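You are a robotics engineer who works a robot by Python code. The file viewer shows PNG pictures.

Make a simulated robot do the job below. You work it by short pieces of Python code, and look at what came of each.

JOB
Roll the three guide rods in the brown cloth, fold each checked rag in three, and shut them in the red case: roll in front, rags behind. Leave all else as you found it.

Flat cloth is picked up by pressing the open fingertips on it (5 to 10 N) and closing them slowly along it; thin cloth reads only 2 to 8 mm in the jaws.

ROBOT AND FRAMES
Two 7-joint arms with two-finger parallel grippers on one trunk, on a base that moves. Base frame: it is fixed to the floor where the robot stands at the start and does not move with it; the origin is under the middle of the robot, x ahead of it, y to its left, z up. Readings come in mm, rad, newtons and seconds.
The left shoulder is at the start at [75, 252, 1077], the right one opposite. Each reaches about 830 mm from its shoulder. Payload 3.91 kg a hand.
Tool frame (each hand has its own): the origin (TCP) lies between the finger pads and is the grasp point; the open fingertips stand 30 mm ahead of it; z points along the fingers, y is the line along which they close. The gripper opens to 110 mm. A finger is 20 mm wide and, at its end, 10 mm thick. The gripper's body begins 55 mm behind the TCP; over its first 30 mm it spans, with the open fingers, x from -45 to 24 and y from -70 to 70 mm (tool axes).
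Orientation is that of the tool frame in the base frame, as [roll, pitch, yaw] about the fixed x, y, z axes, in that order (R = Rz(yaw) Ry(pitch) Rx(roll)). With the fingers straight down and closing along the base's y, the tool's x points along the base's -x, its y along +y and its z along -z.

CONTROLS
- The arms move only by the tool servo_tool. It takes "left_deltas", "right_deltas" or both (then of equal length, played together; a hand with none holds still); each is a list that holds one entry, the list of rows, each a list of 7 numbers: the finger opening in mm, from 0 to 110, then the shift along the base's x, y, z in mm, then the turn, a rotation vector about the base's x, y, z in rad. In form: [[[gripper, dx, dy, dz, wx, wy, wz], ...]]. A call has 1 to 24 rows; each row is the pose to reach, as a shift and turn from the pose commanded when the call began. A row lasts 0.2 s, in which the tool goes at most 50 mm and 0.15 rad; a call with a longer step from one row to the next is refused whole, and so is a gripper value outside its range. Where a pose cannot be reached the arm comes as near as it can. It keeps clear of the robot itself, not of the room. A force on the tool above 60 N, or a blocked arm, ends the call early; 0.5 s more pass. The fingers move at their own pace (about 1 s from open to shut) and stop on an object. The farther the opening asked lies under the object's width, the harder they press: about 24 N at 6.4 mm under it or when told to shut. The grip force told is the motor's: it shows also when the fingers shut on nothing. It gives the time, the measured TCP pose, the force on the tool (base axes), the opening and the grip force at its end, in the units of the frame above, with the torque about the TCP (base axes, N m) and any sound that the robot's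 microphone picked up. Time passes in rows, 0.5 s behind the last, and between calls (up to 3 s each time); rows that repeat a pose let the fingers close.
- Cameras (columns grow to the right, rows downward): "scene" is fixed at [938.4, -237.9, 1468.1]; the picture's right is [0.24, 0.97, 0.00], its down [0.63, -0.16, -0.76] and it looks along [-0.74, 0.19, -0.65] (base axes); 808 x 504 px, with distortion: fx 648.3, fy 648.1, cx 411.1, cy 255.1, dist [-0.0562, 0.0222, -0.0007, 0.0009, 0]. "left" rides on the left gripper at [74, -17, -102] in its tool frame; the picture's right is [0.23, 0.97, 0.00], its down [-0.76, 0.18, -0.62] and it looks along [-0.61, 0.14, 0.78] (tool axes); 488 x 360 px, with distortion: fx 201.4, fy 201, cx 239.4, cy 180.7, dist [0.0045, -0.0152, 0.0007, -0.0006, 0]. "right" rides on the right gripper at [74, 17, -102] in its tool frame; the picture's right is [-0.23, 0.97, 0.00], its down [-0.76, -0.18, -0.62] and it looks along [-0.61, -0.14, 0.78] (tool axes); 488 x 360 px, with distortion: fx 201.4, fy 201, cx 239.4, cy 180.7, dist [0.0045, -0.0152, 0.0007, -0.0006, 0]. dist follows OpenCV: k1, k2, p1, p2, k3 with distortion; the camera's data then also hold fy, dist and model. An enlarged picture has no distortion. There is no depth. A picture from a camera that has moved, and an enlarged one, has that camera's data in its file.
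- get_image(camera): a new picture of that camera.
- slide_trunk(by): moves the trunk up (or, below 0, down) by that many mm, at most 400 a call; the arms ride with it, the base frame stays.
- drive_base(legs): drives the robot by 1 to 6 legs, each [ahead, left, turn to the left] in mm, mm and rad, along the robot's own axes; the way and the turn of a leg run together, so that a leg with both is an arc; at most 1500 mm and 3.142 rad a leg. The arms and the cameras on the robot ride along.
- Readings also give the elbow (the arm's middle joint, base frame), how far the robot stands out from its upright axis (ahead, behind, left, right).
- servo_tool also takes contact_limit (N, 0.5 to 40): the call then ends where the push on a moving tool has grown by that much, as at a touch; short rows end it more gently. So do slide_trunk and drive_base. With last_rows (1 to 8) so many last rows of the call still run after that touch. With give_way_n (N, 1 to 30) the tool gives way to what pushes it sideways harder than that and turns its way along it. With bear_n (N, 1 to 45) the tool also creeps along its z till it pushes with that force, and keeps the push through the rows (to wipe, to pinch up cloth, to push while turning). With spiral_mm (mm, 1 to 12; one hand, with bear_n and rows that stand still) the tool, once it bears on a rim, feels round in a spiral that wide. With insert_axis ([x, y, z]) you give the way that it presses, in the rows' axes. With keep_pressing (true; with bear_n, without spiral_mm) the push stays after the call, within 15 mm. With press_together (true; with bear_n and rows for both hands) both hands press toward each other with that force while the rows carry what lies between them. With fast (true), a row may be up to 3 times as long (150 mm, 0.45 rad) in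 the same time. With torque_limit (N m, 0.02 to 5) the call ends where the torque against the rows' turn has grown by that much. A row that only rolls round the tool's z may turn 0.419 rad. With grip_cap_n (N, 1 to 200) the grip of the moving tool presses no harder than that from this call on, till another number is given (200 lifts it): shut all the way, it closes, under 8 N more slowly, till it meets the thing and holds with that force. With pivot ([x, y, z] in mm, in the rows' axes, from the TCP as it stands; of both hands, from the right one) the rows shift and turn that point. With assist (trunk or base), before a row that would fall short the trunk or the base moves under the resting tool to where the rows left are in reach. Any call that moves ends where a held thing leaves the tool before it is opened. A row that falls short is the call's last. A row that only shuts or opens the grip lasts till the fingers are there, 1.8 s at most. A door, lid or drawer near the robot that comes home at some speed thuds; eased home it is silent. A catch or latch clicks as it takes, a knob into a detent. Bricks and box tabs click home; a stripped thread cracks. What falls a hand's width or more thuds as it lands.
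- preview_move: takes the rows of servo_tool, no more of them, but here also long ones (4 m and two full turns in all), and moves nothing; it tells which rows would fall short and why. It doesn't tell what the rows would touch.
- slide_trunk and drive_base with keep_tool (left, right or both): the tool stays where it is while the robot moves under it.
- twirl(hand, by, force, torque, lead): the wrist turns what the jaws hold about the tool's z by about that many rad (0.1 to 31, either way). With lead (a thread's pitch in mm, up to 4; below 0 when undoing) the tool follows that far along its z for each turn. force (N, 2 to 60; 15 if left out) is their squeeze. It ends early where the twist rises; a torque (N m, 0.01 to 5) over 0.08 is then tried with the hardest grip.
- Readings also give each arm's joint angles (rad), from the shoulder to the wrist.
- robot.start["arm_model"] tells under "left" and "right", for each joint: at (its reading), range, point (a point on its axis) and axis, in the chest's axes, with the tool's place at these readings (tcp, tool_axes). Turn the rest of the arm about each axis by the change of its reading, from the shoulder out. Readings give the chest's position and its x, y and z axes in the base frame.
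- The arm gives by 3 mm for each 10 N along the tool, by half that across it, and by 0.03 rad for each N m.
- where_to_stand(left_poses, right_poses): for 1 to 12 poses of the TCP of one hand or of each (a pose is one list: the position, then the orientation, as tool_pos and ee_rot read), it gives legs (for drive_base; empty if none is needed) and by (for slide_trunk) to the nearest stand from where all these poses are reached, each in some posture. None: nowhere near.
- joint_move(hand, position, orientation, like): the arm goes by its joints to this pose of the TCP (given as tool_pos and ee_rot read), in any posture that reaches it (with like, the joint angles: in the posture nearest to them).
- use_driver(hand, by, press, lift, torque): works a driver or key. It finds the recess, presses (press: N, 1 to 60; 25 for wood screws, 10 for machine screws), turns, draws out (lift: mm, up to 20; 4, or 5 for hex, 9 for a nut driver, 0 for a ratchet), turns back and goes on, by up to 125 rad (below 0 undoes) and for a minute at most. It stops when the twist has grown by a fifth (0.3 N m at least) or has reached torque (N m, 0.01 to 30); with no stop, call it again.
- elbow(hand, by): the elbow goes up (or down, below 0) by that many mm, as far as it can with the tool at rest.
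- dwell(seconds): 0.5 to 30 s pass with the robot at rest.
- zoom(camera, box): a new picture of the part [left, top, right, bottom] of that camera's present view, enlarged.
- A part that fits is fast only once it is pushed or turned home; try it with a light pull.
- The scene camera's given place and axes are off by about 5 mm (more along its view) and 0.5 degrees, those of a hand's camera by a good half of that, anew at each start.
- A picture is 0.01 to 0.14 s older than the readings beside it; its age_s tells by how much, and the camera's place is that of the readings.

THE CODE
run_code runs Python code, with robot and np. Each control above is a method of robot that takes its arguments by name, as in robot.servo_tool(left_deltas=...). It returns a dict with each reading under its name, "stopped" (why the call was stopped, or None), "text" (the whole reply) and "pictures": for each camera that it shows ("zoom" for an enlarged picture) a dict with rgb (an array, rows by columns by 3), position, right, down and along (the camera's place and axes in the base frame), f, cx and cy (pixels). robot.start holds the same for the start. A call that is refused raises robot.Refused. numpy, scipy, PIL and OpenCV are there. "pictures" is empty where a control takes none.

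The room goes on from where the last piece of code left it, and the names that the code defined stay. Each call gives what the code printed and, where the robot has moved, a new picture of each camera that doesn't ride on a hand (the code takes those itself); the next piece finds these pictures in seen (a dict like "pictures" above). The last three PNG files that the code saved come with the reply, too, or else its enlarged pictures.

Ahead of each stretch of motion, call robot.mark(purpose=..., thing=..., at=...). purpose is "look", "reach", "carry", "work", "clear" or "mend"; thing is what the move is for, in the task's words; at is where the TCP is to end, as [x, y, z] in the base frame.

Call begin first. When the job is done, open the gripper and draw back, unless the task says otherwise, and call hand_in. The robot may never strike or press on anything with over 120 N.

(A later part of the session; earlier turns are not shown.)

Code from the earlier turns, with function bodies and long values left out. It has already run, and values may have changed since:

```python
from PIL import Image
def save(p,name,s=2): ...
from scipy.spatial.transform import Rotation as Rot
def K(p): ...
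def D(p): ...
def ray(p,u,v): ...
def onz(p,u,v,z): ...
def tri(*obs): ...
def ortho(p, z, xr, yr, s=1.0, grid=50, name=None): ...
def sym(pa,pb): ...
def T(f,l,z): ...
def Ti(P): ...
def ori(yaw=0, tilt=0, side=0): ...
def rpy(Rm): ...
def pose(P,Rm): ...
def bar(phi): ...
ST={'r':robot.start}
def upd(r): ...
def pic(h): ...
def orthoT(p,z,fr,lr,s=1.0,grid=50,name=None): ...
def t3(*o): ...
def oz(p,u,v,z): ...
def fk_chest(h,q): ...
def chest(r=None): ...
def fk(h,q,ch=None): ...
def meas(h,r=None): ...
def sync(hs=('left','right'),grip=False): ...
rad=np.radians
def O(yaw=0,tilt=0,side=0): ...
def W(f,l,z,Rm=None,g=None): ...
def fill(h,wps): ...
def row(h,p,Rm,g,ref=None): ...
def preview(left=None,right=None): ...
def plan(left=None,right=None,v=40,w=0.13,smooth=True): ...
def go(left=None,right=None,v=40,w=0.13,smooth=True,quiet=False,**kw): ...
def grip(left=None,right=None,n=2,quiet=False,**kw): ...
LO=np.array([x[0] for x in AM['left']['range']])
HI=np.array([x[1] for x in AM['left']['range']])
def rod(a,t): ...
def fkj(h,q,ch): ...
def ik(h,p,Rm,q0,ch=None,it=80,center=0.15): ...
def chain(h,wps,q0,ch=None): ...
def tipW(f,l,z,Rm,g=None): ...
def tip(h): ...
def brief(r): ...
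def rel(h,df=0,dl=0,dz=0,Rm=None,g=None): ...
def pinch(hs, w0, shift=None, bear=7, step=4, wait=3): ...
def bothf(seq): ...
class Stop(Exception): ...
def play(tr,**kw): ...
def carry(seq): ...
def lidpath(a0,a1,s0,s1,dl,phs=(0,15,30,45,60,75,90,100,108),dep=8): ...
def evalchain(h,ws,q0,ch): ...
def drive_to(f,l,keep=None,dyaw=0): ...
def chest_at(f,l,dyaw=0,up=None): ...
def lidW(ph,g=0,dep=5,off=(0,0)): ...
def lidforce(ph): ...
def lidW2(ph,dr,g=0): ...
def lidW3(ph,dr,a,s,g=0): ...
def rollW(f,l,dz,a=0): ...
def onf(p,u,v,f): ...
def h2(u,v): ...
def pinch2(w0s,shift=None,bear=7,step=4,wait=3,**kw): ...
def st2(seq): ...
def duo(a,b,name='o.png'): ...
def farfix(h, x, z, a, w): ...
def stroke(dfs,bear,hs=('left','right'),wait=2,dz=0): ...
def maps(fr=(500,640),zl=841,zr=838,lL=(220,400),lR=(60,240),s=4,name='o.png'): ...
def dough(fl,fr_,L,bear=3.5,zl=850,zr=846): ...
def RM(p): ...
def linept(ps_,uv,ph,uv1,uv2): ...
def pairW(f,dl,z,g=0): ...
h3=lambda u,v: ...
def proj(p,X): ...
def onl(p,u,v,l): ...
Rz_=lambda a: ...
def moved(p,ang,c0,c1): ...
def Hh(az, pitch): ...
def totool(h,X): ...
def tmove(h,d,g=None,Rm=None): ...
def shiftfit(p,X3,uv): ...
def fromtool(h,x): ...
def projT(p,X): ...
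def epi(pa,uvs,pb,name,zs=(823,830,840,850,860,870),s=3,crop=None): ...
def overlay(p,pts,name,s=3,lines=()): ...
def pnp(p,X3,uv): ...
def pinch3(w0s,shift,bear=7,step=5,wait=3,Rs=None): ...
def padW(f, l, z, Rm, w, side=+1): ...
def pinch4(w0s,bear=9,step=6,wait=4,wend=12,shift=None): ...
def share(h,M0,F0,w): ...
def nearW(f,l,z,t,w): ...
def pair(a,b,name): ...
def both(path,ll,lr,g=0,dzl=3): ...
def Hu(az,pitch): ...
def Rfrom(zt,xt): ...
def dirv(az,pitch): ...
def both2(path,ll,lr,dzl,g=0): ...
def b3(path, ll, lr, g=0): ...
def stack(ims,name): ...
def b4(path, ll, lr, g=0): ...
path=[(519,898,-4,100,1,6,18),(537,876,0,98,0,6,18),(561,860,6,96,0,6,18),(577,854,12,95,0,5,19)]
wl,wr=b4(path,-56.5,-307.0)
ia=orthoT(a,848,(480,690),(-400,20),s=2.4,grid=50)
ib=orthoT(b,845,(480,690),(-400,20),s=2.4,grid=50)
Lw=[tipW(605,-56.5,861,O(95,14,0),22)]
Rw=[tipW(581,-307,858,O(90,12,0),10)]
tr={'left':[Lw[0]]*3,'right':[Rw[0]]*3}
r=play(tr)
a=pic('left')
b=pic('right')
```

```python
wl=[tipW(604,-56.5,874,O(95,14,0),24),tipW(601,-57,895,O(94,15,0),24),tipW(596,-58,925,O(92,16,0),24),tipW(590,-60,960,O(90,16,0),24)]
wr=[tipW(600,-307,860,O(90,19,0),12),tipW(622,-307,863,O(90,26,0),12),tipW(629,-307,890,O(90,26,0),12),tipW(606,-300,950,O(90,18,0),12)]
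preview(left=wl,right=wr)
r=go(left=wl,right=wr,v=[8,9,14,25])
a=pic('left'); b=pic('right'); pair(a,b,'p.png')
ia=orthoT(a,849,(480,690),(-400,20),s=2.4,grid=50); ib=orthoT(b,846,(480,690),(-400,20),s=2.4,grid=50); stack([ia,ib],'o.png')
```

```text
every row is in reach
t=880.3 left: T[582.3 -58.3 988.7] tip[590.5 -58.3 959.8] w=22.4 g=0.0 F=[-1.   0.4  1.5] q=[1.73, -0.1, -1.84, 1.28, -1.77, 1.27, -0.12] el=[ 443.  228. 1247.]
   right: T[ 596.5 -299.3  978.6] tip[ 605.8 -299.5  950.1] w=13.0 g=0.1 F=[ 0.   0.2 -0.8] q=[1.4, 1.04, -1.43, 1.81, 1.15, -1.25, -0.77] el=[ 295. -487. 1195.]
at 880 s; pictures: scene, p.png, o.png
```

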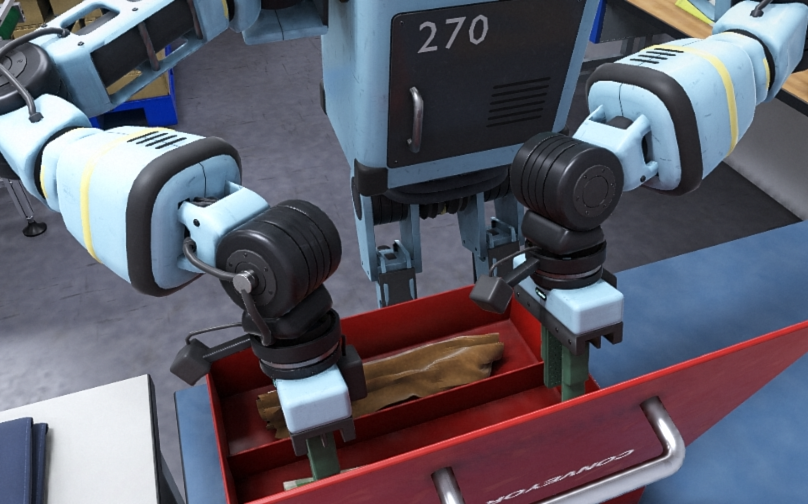

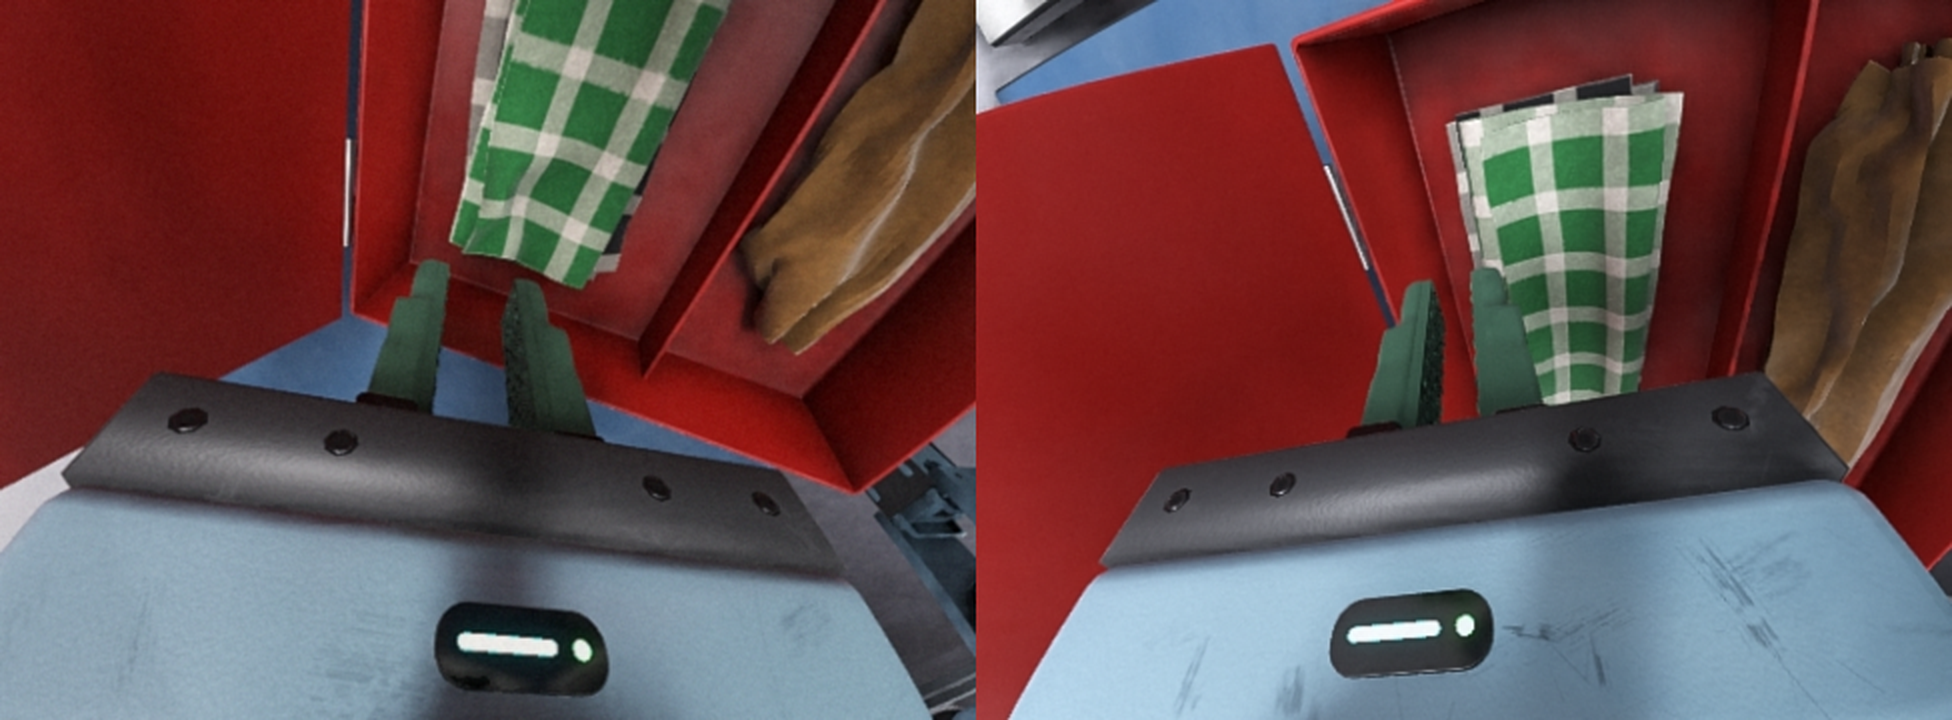

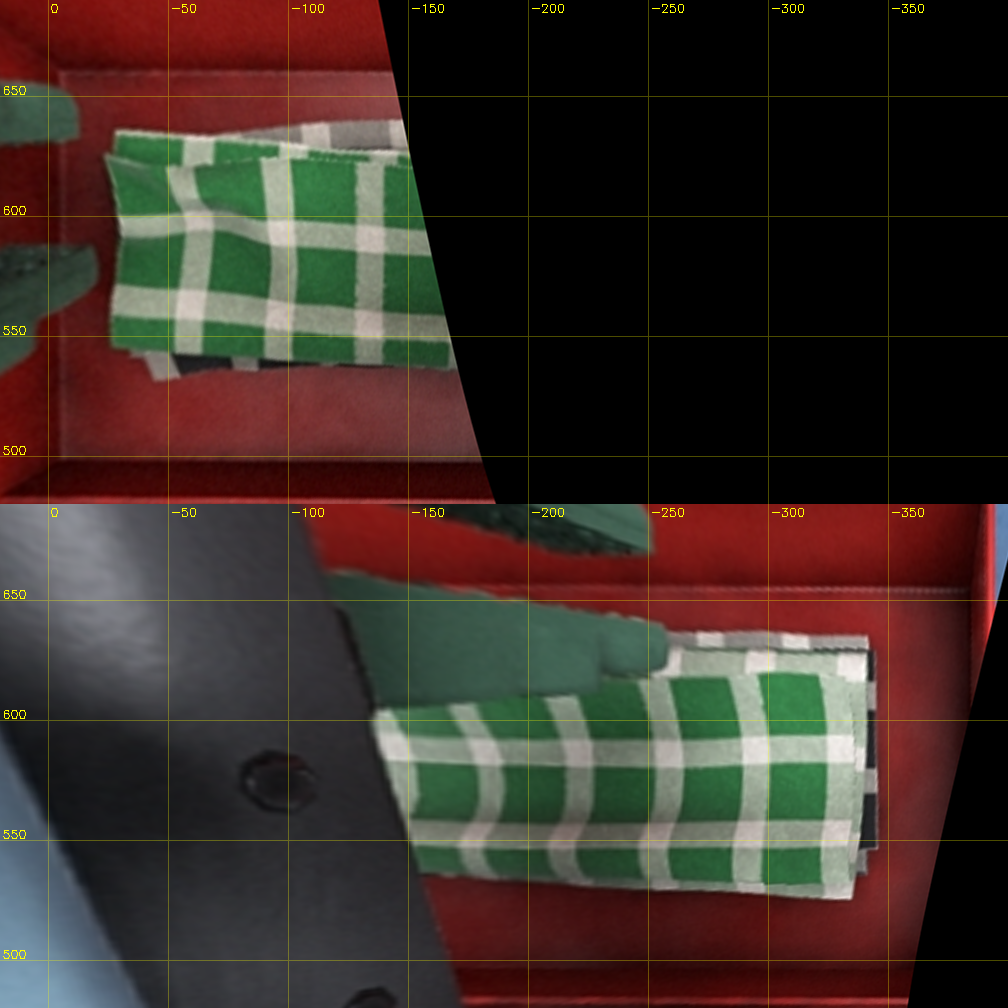

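```python
wl=[tipW(565,10,1000,O(90,22,0),34),tipW(532,154,1005,O(90,35,0),40)]
wr=[tipW(545,-272,1020,O(90,13,15),20),tipW(475,-235,1060,O(90,8,38),30)]
preview(left=wl,right=wr)
robot.mark(purpose='reach',thing='red checked rag',at=list(map(float,T(640,640,1030))))
r=go(left=wl,right=wr,v=36)
print([s for s in r['text'].split('\n') if s.startswith('stands') or s.startswith('robot x') or s.startswith('trunk')])
a=pic('left'); b=pic('right'); pair(a,b,'p.png')
```

```text
every row is in reach
t=882.6 left: T[ 515.2  154.7 1029.8] tip[ 532.5  154.8 1005.3] w=40.5 g=0.0 F=[-1.   0.2  1.9] q=[1.93, 0.55, -2.03, 2.26, -2.28, 1.33, 0.32] el=[ 411.  440. 1301.]
   right: T[ 470.4 -252.9 1084.3] tip[ 474.6 -234.6 1060.9] w=30.0 g=0.0 F=[-0.1 -0.2  0.1] q=[1.33, 1.43, -1.21, 2.12, 1.96, -1.05, -0.97] el=[ 186. -539. 1234.]
['trunk travel left (down, up): [-507.0, 8.0]', 'robot x, y, heading: [100.1, 48.3, 0.097]', 'stands out: [450.0, 280.0, 480.0, 650.0]']
at 883 s; pictures: scene, p.png
```

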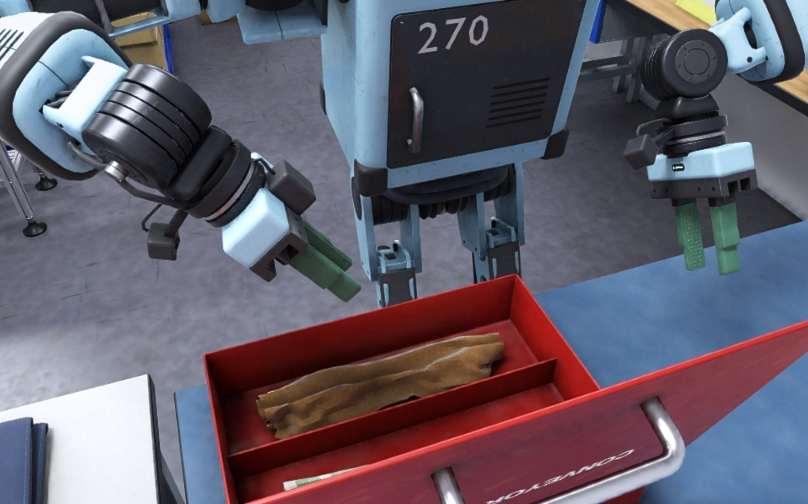

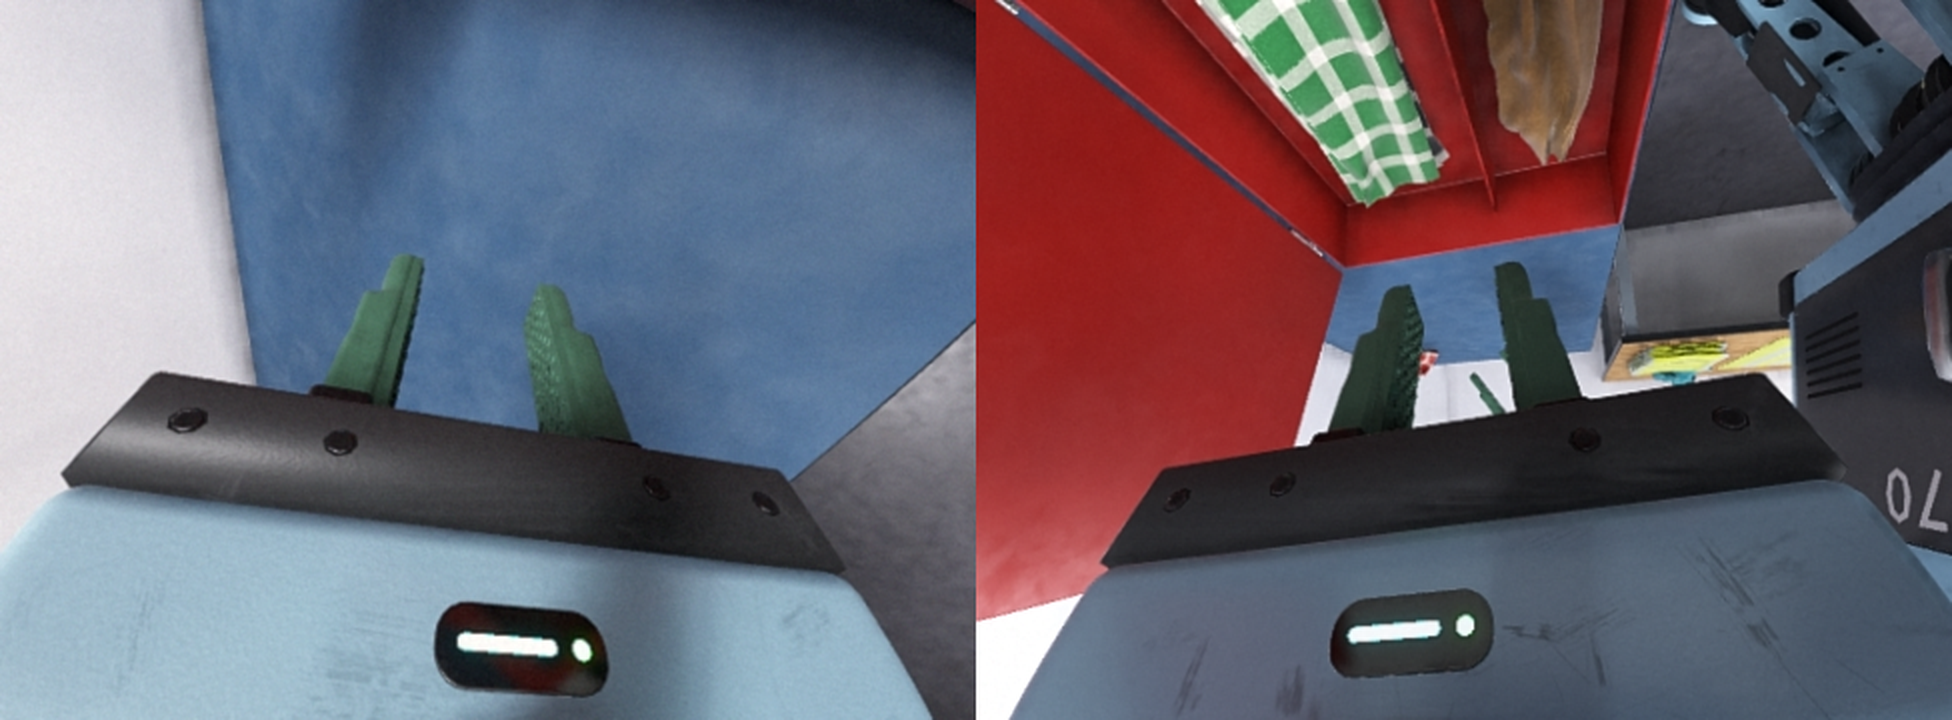

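```python
s=seen['scene']
print('bench floor line (right cam):',oz(b,387,106,0),oz(b,335,112,0))
print('bench floor line (scene):',oz(s,758,187,0),oz(s,800,222,0))
for z in (750,800,850,900):
    print(z,'bench top edge scene',oz(s,655,10,z),oz(s,805,100,z),'right',oz(b,362,172,z),oz(b,400,166,z))
print('table left end',oz(b,260,181,826),oz(b,310,175,826),' red',oz(b,227,181,835))
z=robot.zoom(camera='right',box=[160,130,420,230])['pictures']['zoom']; save(z,'z.png',2)
```

```text
bench floor line (right cam): [-545.  1739.6    0. ] [ -57.3 1701.8    0. ]
bench floor line (scene): [-623.2 1719.3    0. ] [-382.8 1702.3    0. ]
750 bench top edge scene [-731.4 1081.2  750. ] [ -98.2 1055.7  750. ] right [ -80.5 1285.2  750. ] [-292.4 1197.   750. ]
800 bench top edge scene [-617.2  982.7  800. ] [-28. 959. 800.] right [  -9.7 1059.5  800. ] [-192.7  983.2  800. ]
850 bench top edge scene [-503.   884.2  850. ] [ 42.1 862.3 850. ] right [ 61.1 833.7 850. ] [-93.  769.5 850. ]
900 bench top edge scene [-388.8  785.8  900. ] [112.2 765.6 900. ] right [132.  607.9 900. ] [  6.7 555.7 900. ]
table left end [644.  952.2 826. ] [325.4 901.9 826. ]  red [837.6 827.5 835. ]
at 883 s; pictures: z.png
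```

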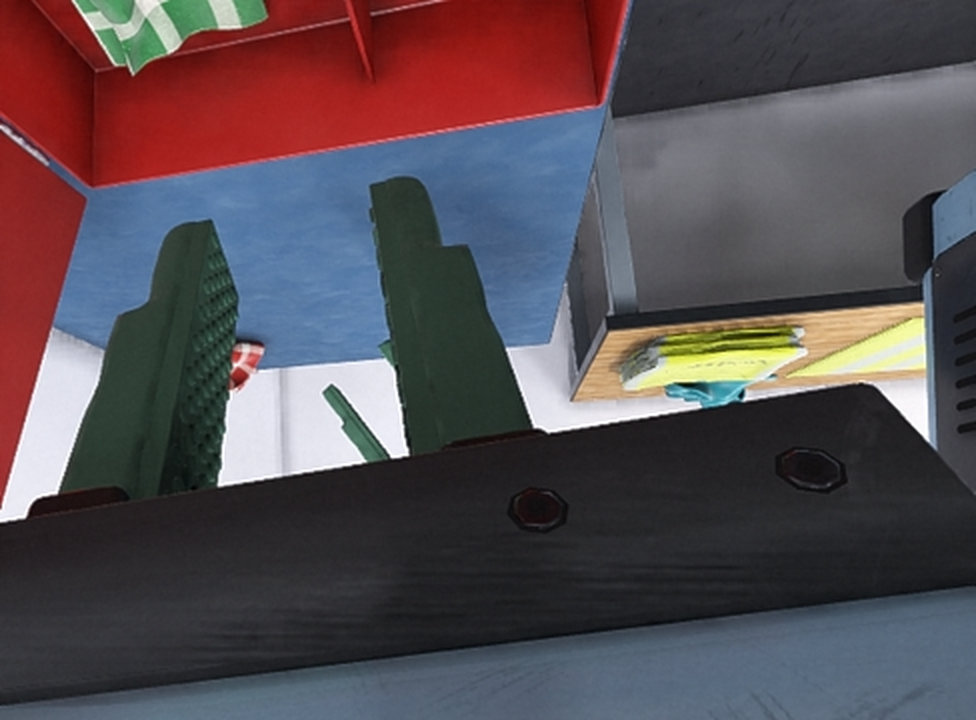

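```python
r=drive_to(212,480)
a=pic('left'); b=pic('right'); pair(a,b,'p.png')
```

```text
base [208. 489.] 0.098 stopped: None
t=887.1 left: T[ 622.2  606.1 1029.8] tip[ 639.5  606.2 1005.3] w=40.5 g=0.0 F=[-1.1  0.2  1.7] q=[1.94, 0.55, -2.03, 2.26, -2.28, 1.33, 0.32] el=[ 516.  892. 1301.]
   right: T[ 578.2  198.5 1083.8] tip[ 582.4  216.8 1060.4] w=30.0 g=0.0 F=[ 0.1 -0.1 -0.3] q=[1.33, 1.43, -1.21, 2.12, 1.96, -1.05, -0.97] el=[ 294.  -88. 1234.]
at 887 s; pictures: scene, p.png
```

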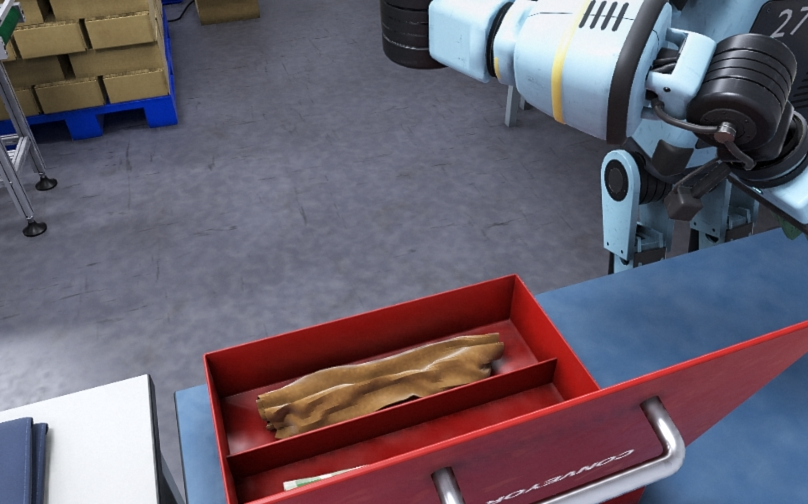

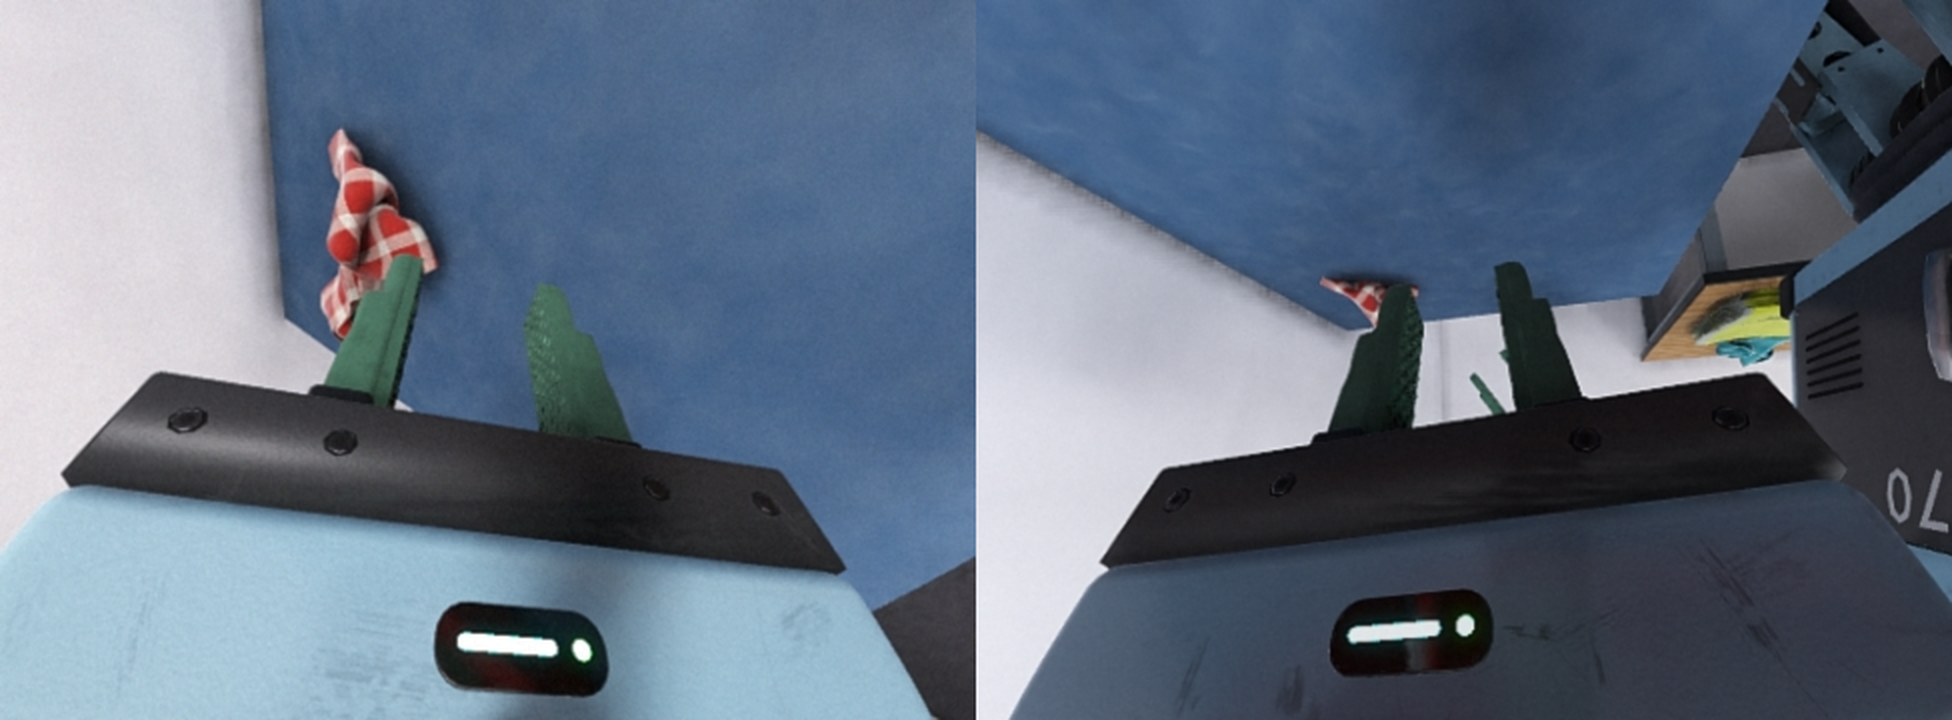

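```python
zl=robot.zoom(camera='left',box=[115,55,275,175])['pictures']['zoom']; save(zl,'zl.png',3)
zr=robot.zoom(camera='right',box=[160,120,240,180])['pictures']['zoom']; save(zr,'zr.png',2)
o=orthoT(zl,828,(740,1030),(540,940),s=2.6,grid=50,name='o.png')
```

```text
at 887 s; pictures: zl.png, zr.png, o.png
```

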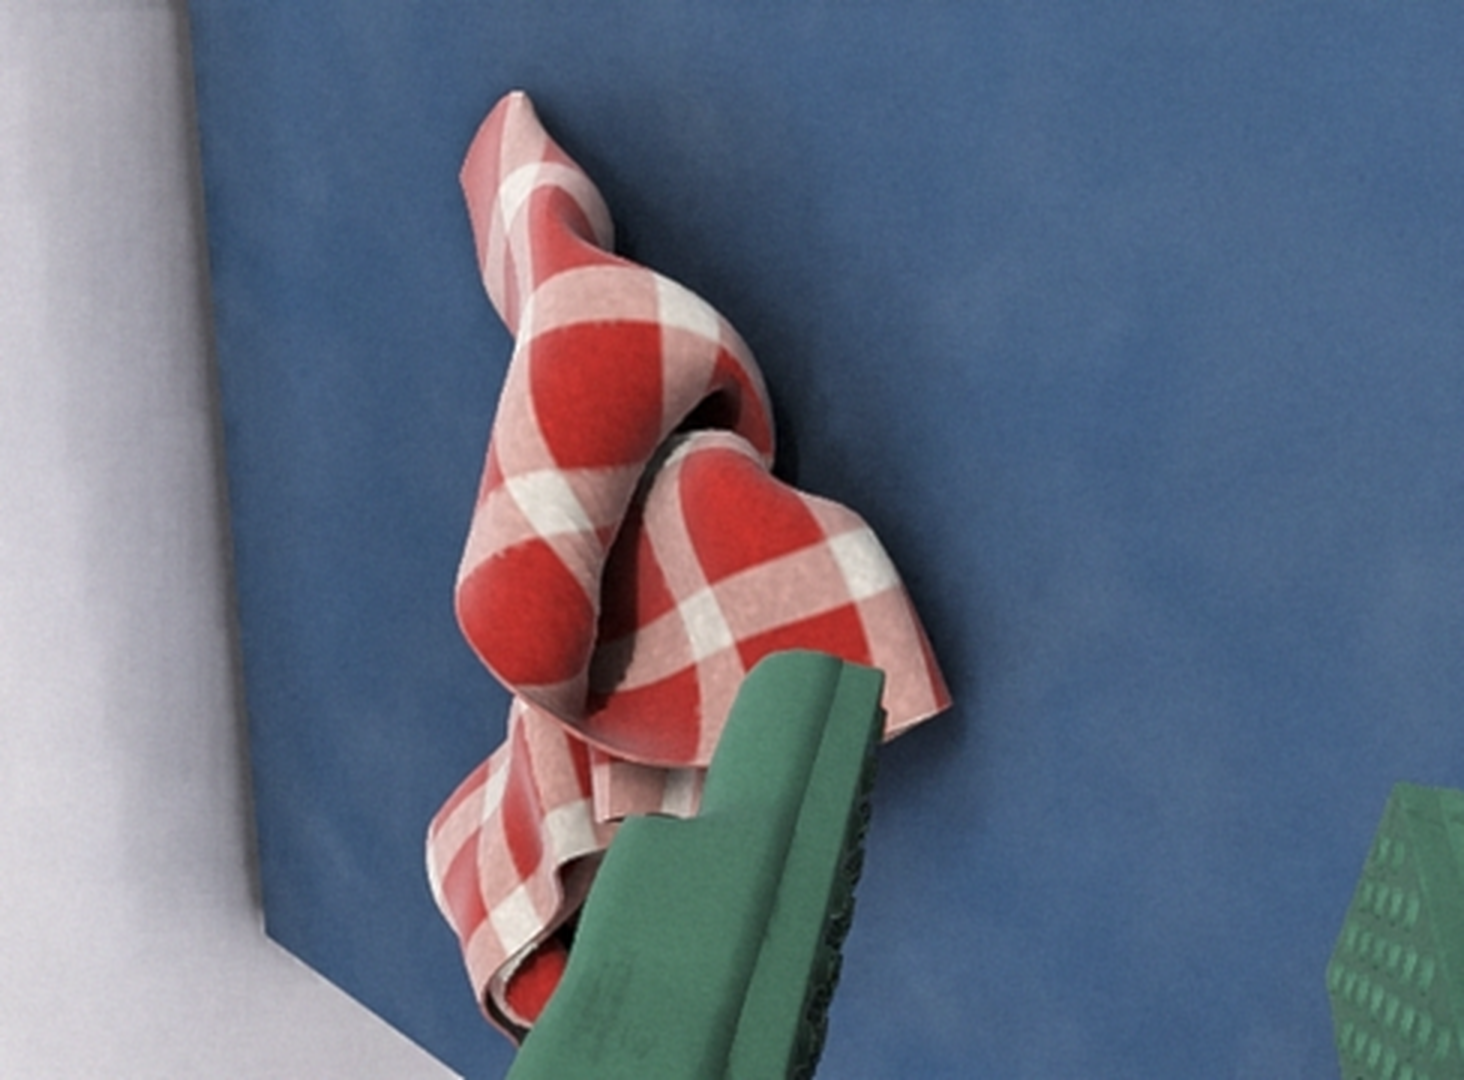

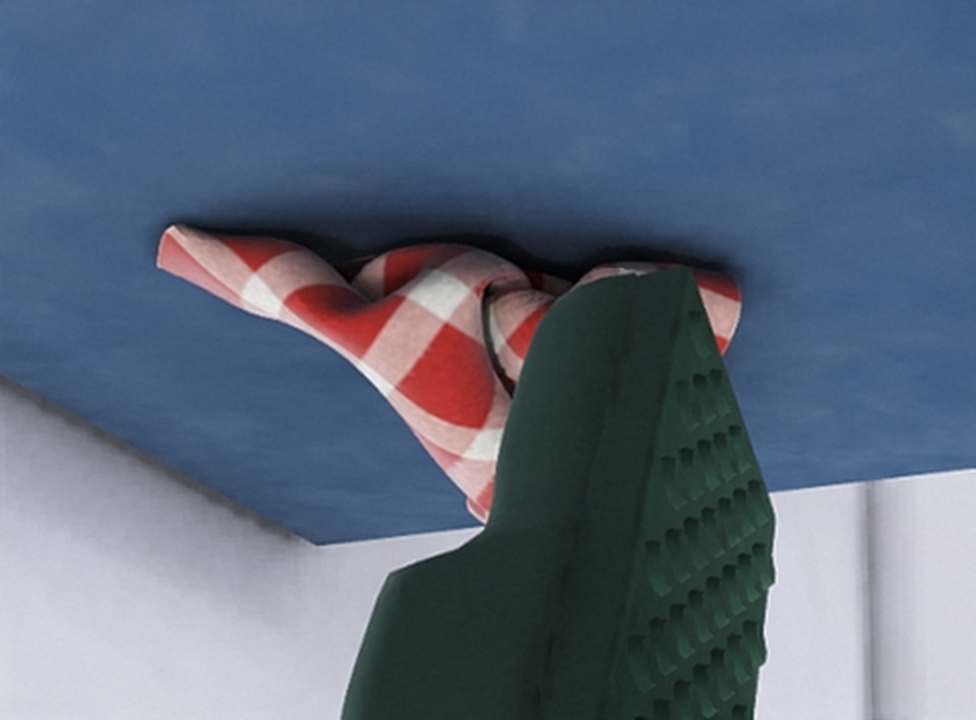

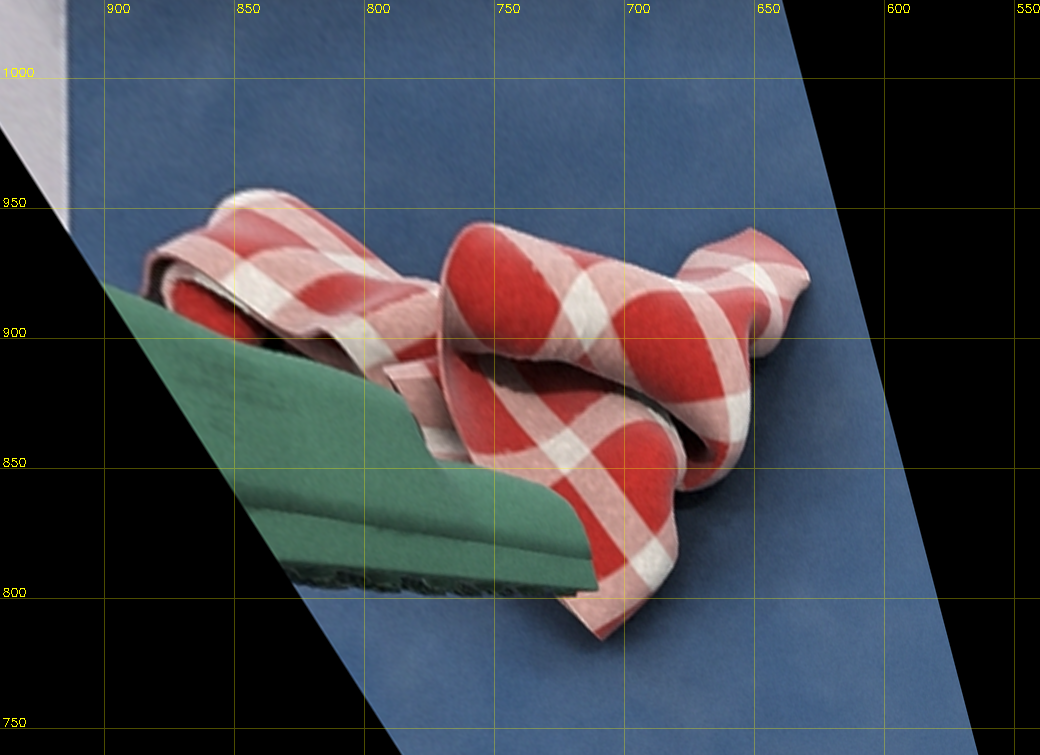

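```python
def tt(*pts):
    return t3(*[(p,u/s,v/s) for p,u,v,s in pts])
try:
    print('corner',tt((zl,952,703,3),(zr,739,289,2)))
    print('far tip',tt((zl,518,92,3),(zr,174,226,2)))
    print('white sq',tt((zl,685,305,3),(zr,440,292,2)))
    print('white sq2',tt((zl,545,503,3),(zr,484,445,2)))
except Exception as e: print(e)
print(oz(zl,952/3,703/3,828),oz(zr,739/2,289/2,828))
```

```text
corner (array([774.6, 702.8, 836.9]), [2.2, 2.2])
far tip (array([914.5, 627.6, 830.5]), [3.8, 3.8])
white sq (array([841. , 644.1, 853.1]), [3.2, 3.2])
white sq2 (array([843.7, 679.5, 884.8]), [2.3, 2.3])
[783.5 708.7 828. ] [778.8 720.  828. ]
at 887 s; pictures: none, as the robot has not moved
```

```python
def G(az,pitch,roll=0): # fingers toward azimuth az, pitched down; closing up/down; camera on the left
    return Rz_(az)@O(270,90-pitch,0)@Rot.from_rotvec([0,0,rad(roll)]).as_matrix()
Rg=G(-35,38)
print(Ti(Rg[:,0]).round(2),Ti(Rg[:,1]).round(2),Ti(Rg[:,2]).round(2))
wl=[tipW(690,700,960,O(160,30,-8),40),tipW(728,765,885,Rg,40),tipW(788,721,850,Rg,40),tipW(812,704,848,Rg,40)]
r=preview(left=wl)
```

```text
[0.57 0.82 0.  ] [ 0.5  -0.35  0.79] [ 0.65 -0.45 -0.62]
every row is in reach
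at 887 s; pictures: scene
```

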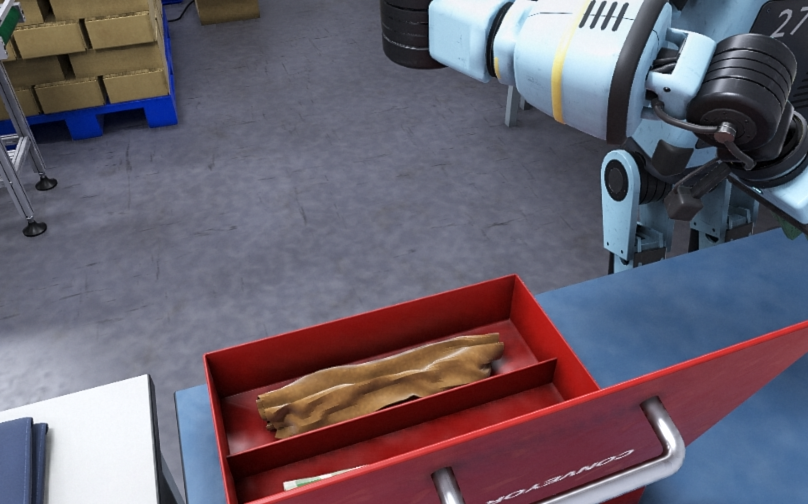

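```python
print(LO.round(2),HI.round(2))
chain('left',wl,ST['r']['left_joint angles'])
```

```text
[-1.15 -0.4  -2.57  0.03 -2.86 -2.01 -3.  ] [2.97 2.57 2.57 2.51 2.86 2.01 3.  ]
   [675. 704. 986.] [ 1.35  0.95 -1.46  2.09 -2.31  1.2   0.93] err 0 margin 0.42 [ 427.  993. 1175.]
   [709. 779. 903.] [ 0.52  0.97 -0.7   1.78 -2.1   0.55  1.48] err 0 margin 0.73 [ 316. 1005. 1071.]
   [769. 735. 868.] [ 0.71  0.76 -0.85  1.51 -2.12  0.53  1.42] err 0 margin 0.75 [ 374.  954. 1045.]
   [793. 718. 866.] [ 0.81  0.7  -0.94  1.41 -2.1   0.51  1.43] err 0 margin 0.76 [ 400.  938. 1049.]
at 887 s; pictures: none, as the robot has not moved
```

```python
robot.mark(purpose='reach',thing='red checked rag',at=list(map(float,wl[1][0])))
wl=[tipW(690,700,960,O(160,30,-8),40),tipW(735,760,882,Rg,40)]
r=go(left=wl,v=36,w=0.14)
a=pic('left'); b=pic('right'); pair(a,b,'p.png')
```

```text
t=891.7 left: T[715.2 774.1 900.2] tip[734.6 760.6 881.7] w=40.5 g=0.1 F=[-1.3  0.4  2.3] q=[1.09, 1.1, -1.47, 1.76, -2.33, 0.28, 2.0] el=[ 367. 1025. 1149.]
   right: T[ 577.9  198.9 1084.1] tip[ 582.2  217.3 1060.7] w=30.0 g=0.0 F=[ 0.2  0.3 -0.1] q=[1.33, 1.43, -1.21, 2.12, 1.96, -1.05, -0.97] el=[ 294.  -88. 1233.]
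at 892 s; pictures: scene, p.png
```

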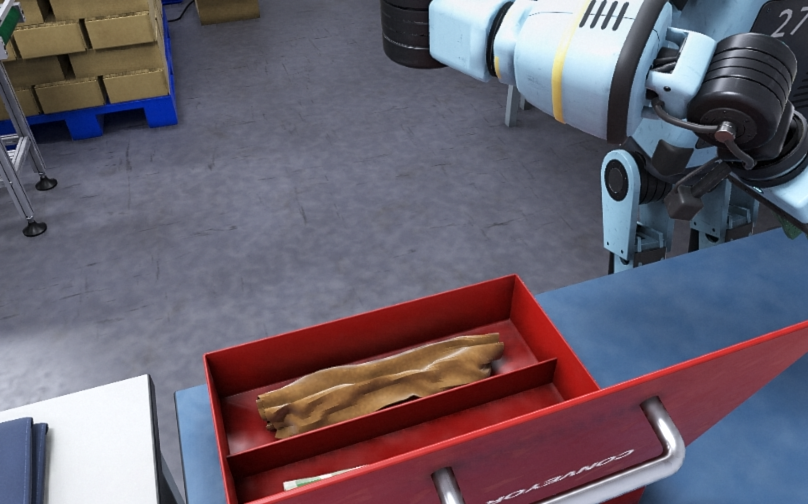

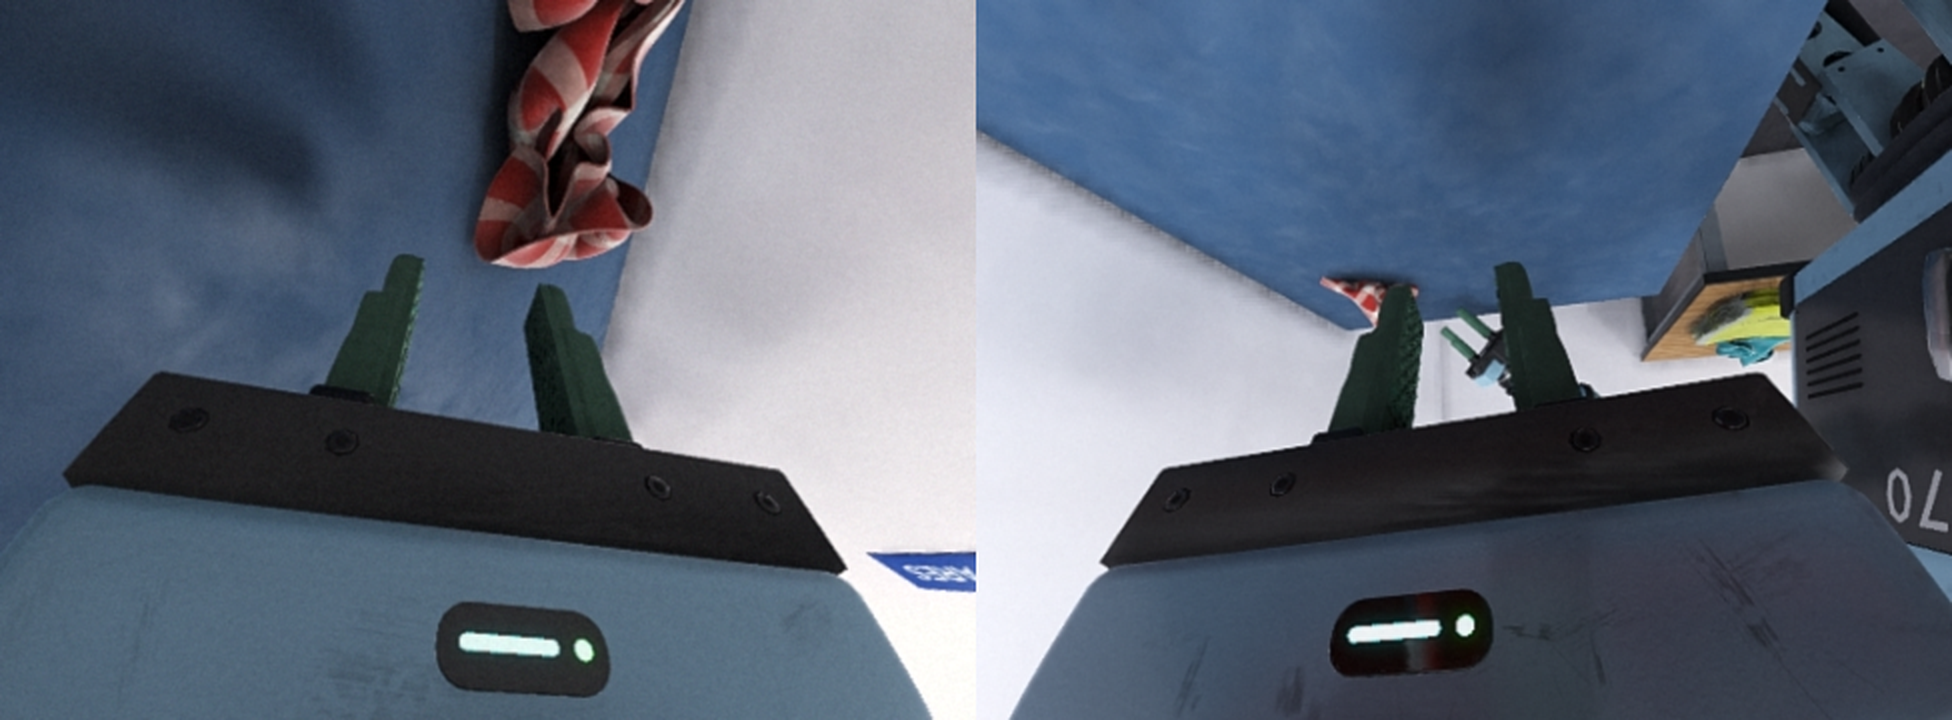

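```python
z2=robot.zoom(camera='left',box=[190,0,390,148])['pictures']['zoom']; save(z2,'z2.png',3)
def upright(p,name,s=3):
    im=Image.fromarray(p['rgb'].astype(np.uint8)); im=im.resize((im.width*s,im.height*s),Image.LANCZOS).rotate(90,expand=True); im.save(name)
upright(z2,'z2u.png',2)
for X in [(774.6,702.8,836.9),(783.5,708.7,828),(843.7,679.5,884.8)]:
    print(np.array(projT(z2,X))*3)
```

```text
[358.86640793 980.96202843]
[345.10068938 896.45972415]
[833.23033692 908.47203708]
at 892 s; pictures: z2.png, z2u.png
```

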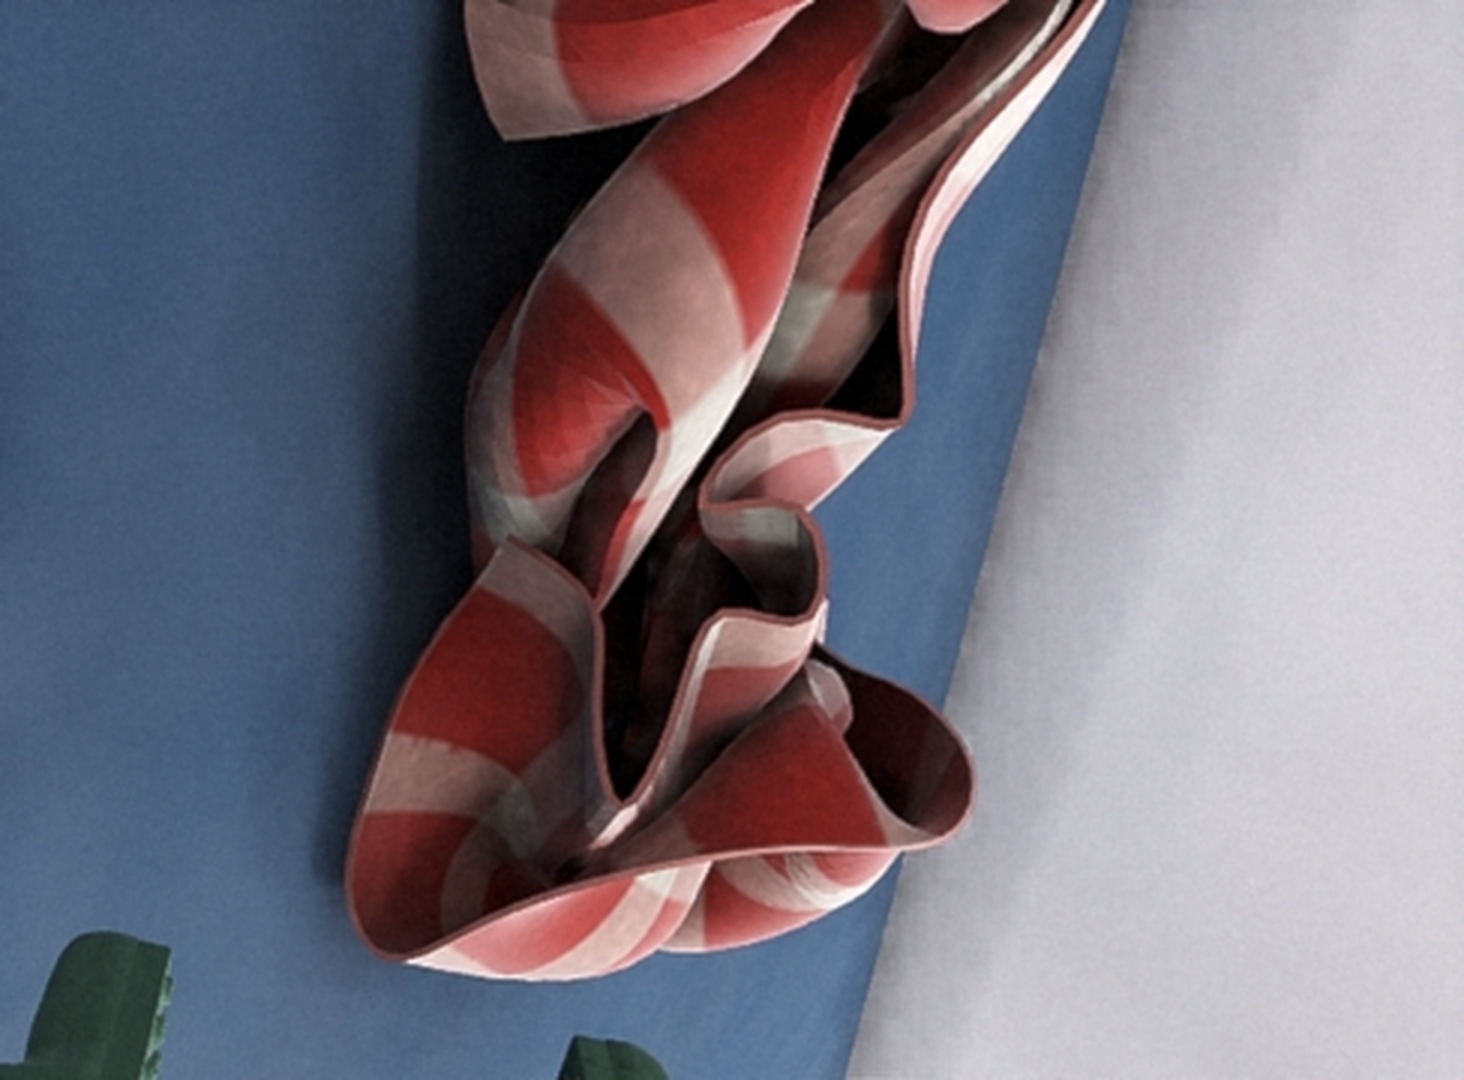

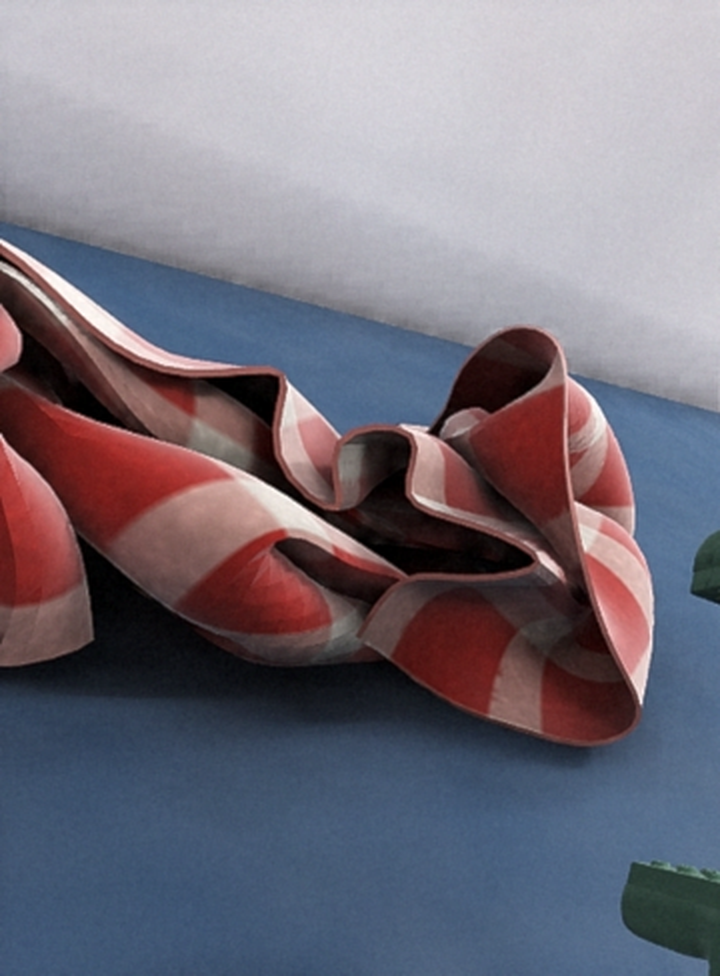

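```python
print('cam',Ti(z2['position']).round(1),'cam1',Ti(zl['position']).round(1))
for nm,(u,v) in dict(C1=(510,540),k1=(598,605),C2=(505,138),loop=(372,945),top=(972,780),v=(625,800),e3=(905,415),e2=(820,560),sh=(420,100)).items():
    print(nm,[oz(z2,u/3,v/3,z).tolist() for z in (827,840,855,870)])
print('loop',tt((zl,952,703,3),(z2,365,935,3)))
print('e3?',tt((zl,560,865,3),(z2,905,415,3)))
print('e2?',tt((zl,597,820,3),(z2,820,560,3)),tt((zl,597,820,3),(z2,720,615,3)))
```

```text
cam [681.8 887.1 950. ] cam1 [ 577.4  532.9 1123.8]
C1 [[832.8, 738.6, 827.0], [816.8, 754.3, 840.0], [798.4, 772.4, 855.0], [780.0, 790.5, 870.0]]
k1 [[855.4, 710.3, 827.0], [837.1, 729.0, 840.0], [815.9, 750.6, 855.0], [794.7, 772.1, 870.0]]
C2 [[837.1, 789.3, 827.0], [820.7, 799.7, 840.0], [801.7, 811.6, 855.0], [782.8, 823.5, 870.0]]
loop [[787.6, 691.3, 827.0], [776.4, 712.0, 840.0], [763.5, 735.9, 855.0], [750.6, 759.8, 870.0]]
top [[1091.1, 460.3, 827.0], [1047.8, 505.4, 840.0], [997.9, 557.5, 855.0], [948.0, 609.5, 870.0]]
v [[864.5, 655.9, 827.0], [845.2, 680.4, 840.0], [822.9, 708.6, 855.0], [800.7, 736.7, 870.0]]
e3 [[968.1, 674.6, 827.0], [937.9, 697.1, 840.0], [903.0, 723.0, 855.0], [868.0, 748.9, 870.0]]
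e2 [[938.2, 660.6, 827.0], [911.1, 684.6, 840.0], [879.8, 712.2, 855.0], [848.6, 739.8, 870.0]]
sh [[822.5, 800.0, 827.0], [807.6, 809.2, 840.0], [790.4, 819.8, 855.0], [773.3, 830.5, 870.0]]
loop (array([780.3, 705.7, 833.5]), [0.6, 0.6])
e3? (array([845.7, 765.3, 879.2]), [0.4, 0.4])
e2? (array([837.3, 750.1, 875.8]), [0.4, 0.4]) (array([830.9, 747. , 872.8]), [7.1, 7.1])
at 892 s; pictures: none, as the robot has not moved
```

```python
for ro in (50,-50):
    Rm=G(-15,45,ro); print(ro,Ti(Rm[:,0]).round(2))
ro=50 if Ti(G(-15,45,50)[:,0])[2]>0 else -50
wl=[tipW(742,800,895,G(-15,42,ro*0.8),40)]
preview(left=wl)
robot.mark(purpose='look',thing='red checked rag',at=list(map(float,wl[0][0])))
r=go(left=wl,v=30,w=0.14)
a3=pic('left'); save(a3,'p.png',3)
```

```text
50 [0.69 0.48 0.54]
-50 [-0.36  0.76 -0.54]
every row is in reach
t=893.2 left: T[720.4 806.4 915.5] tip[742.  800.7 895.5] w=40.5 g=0.0 F=[-1.1 -0.1  2.2] q=[1.1, 1.12, -1.44, 1.86, -2.71, 0.6, 1.89] el=[ 365. 1028. 1155.]
   right: T[ 577.8  198.9 1084. ] tip[ 582.1  217.3 1060.6] w=30.0 g=0.1 F=[ 0.1  0.2 -0.2] q=[1.33, 1.42, -1.21, 2.12, 1.96, -1.05, -0.97] el=[ 294.  -86. 1234.]
at 893 s; pictures: scene, p.png
```

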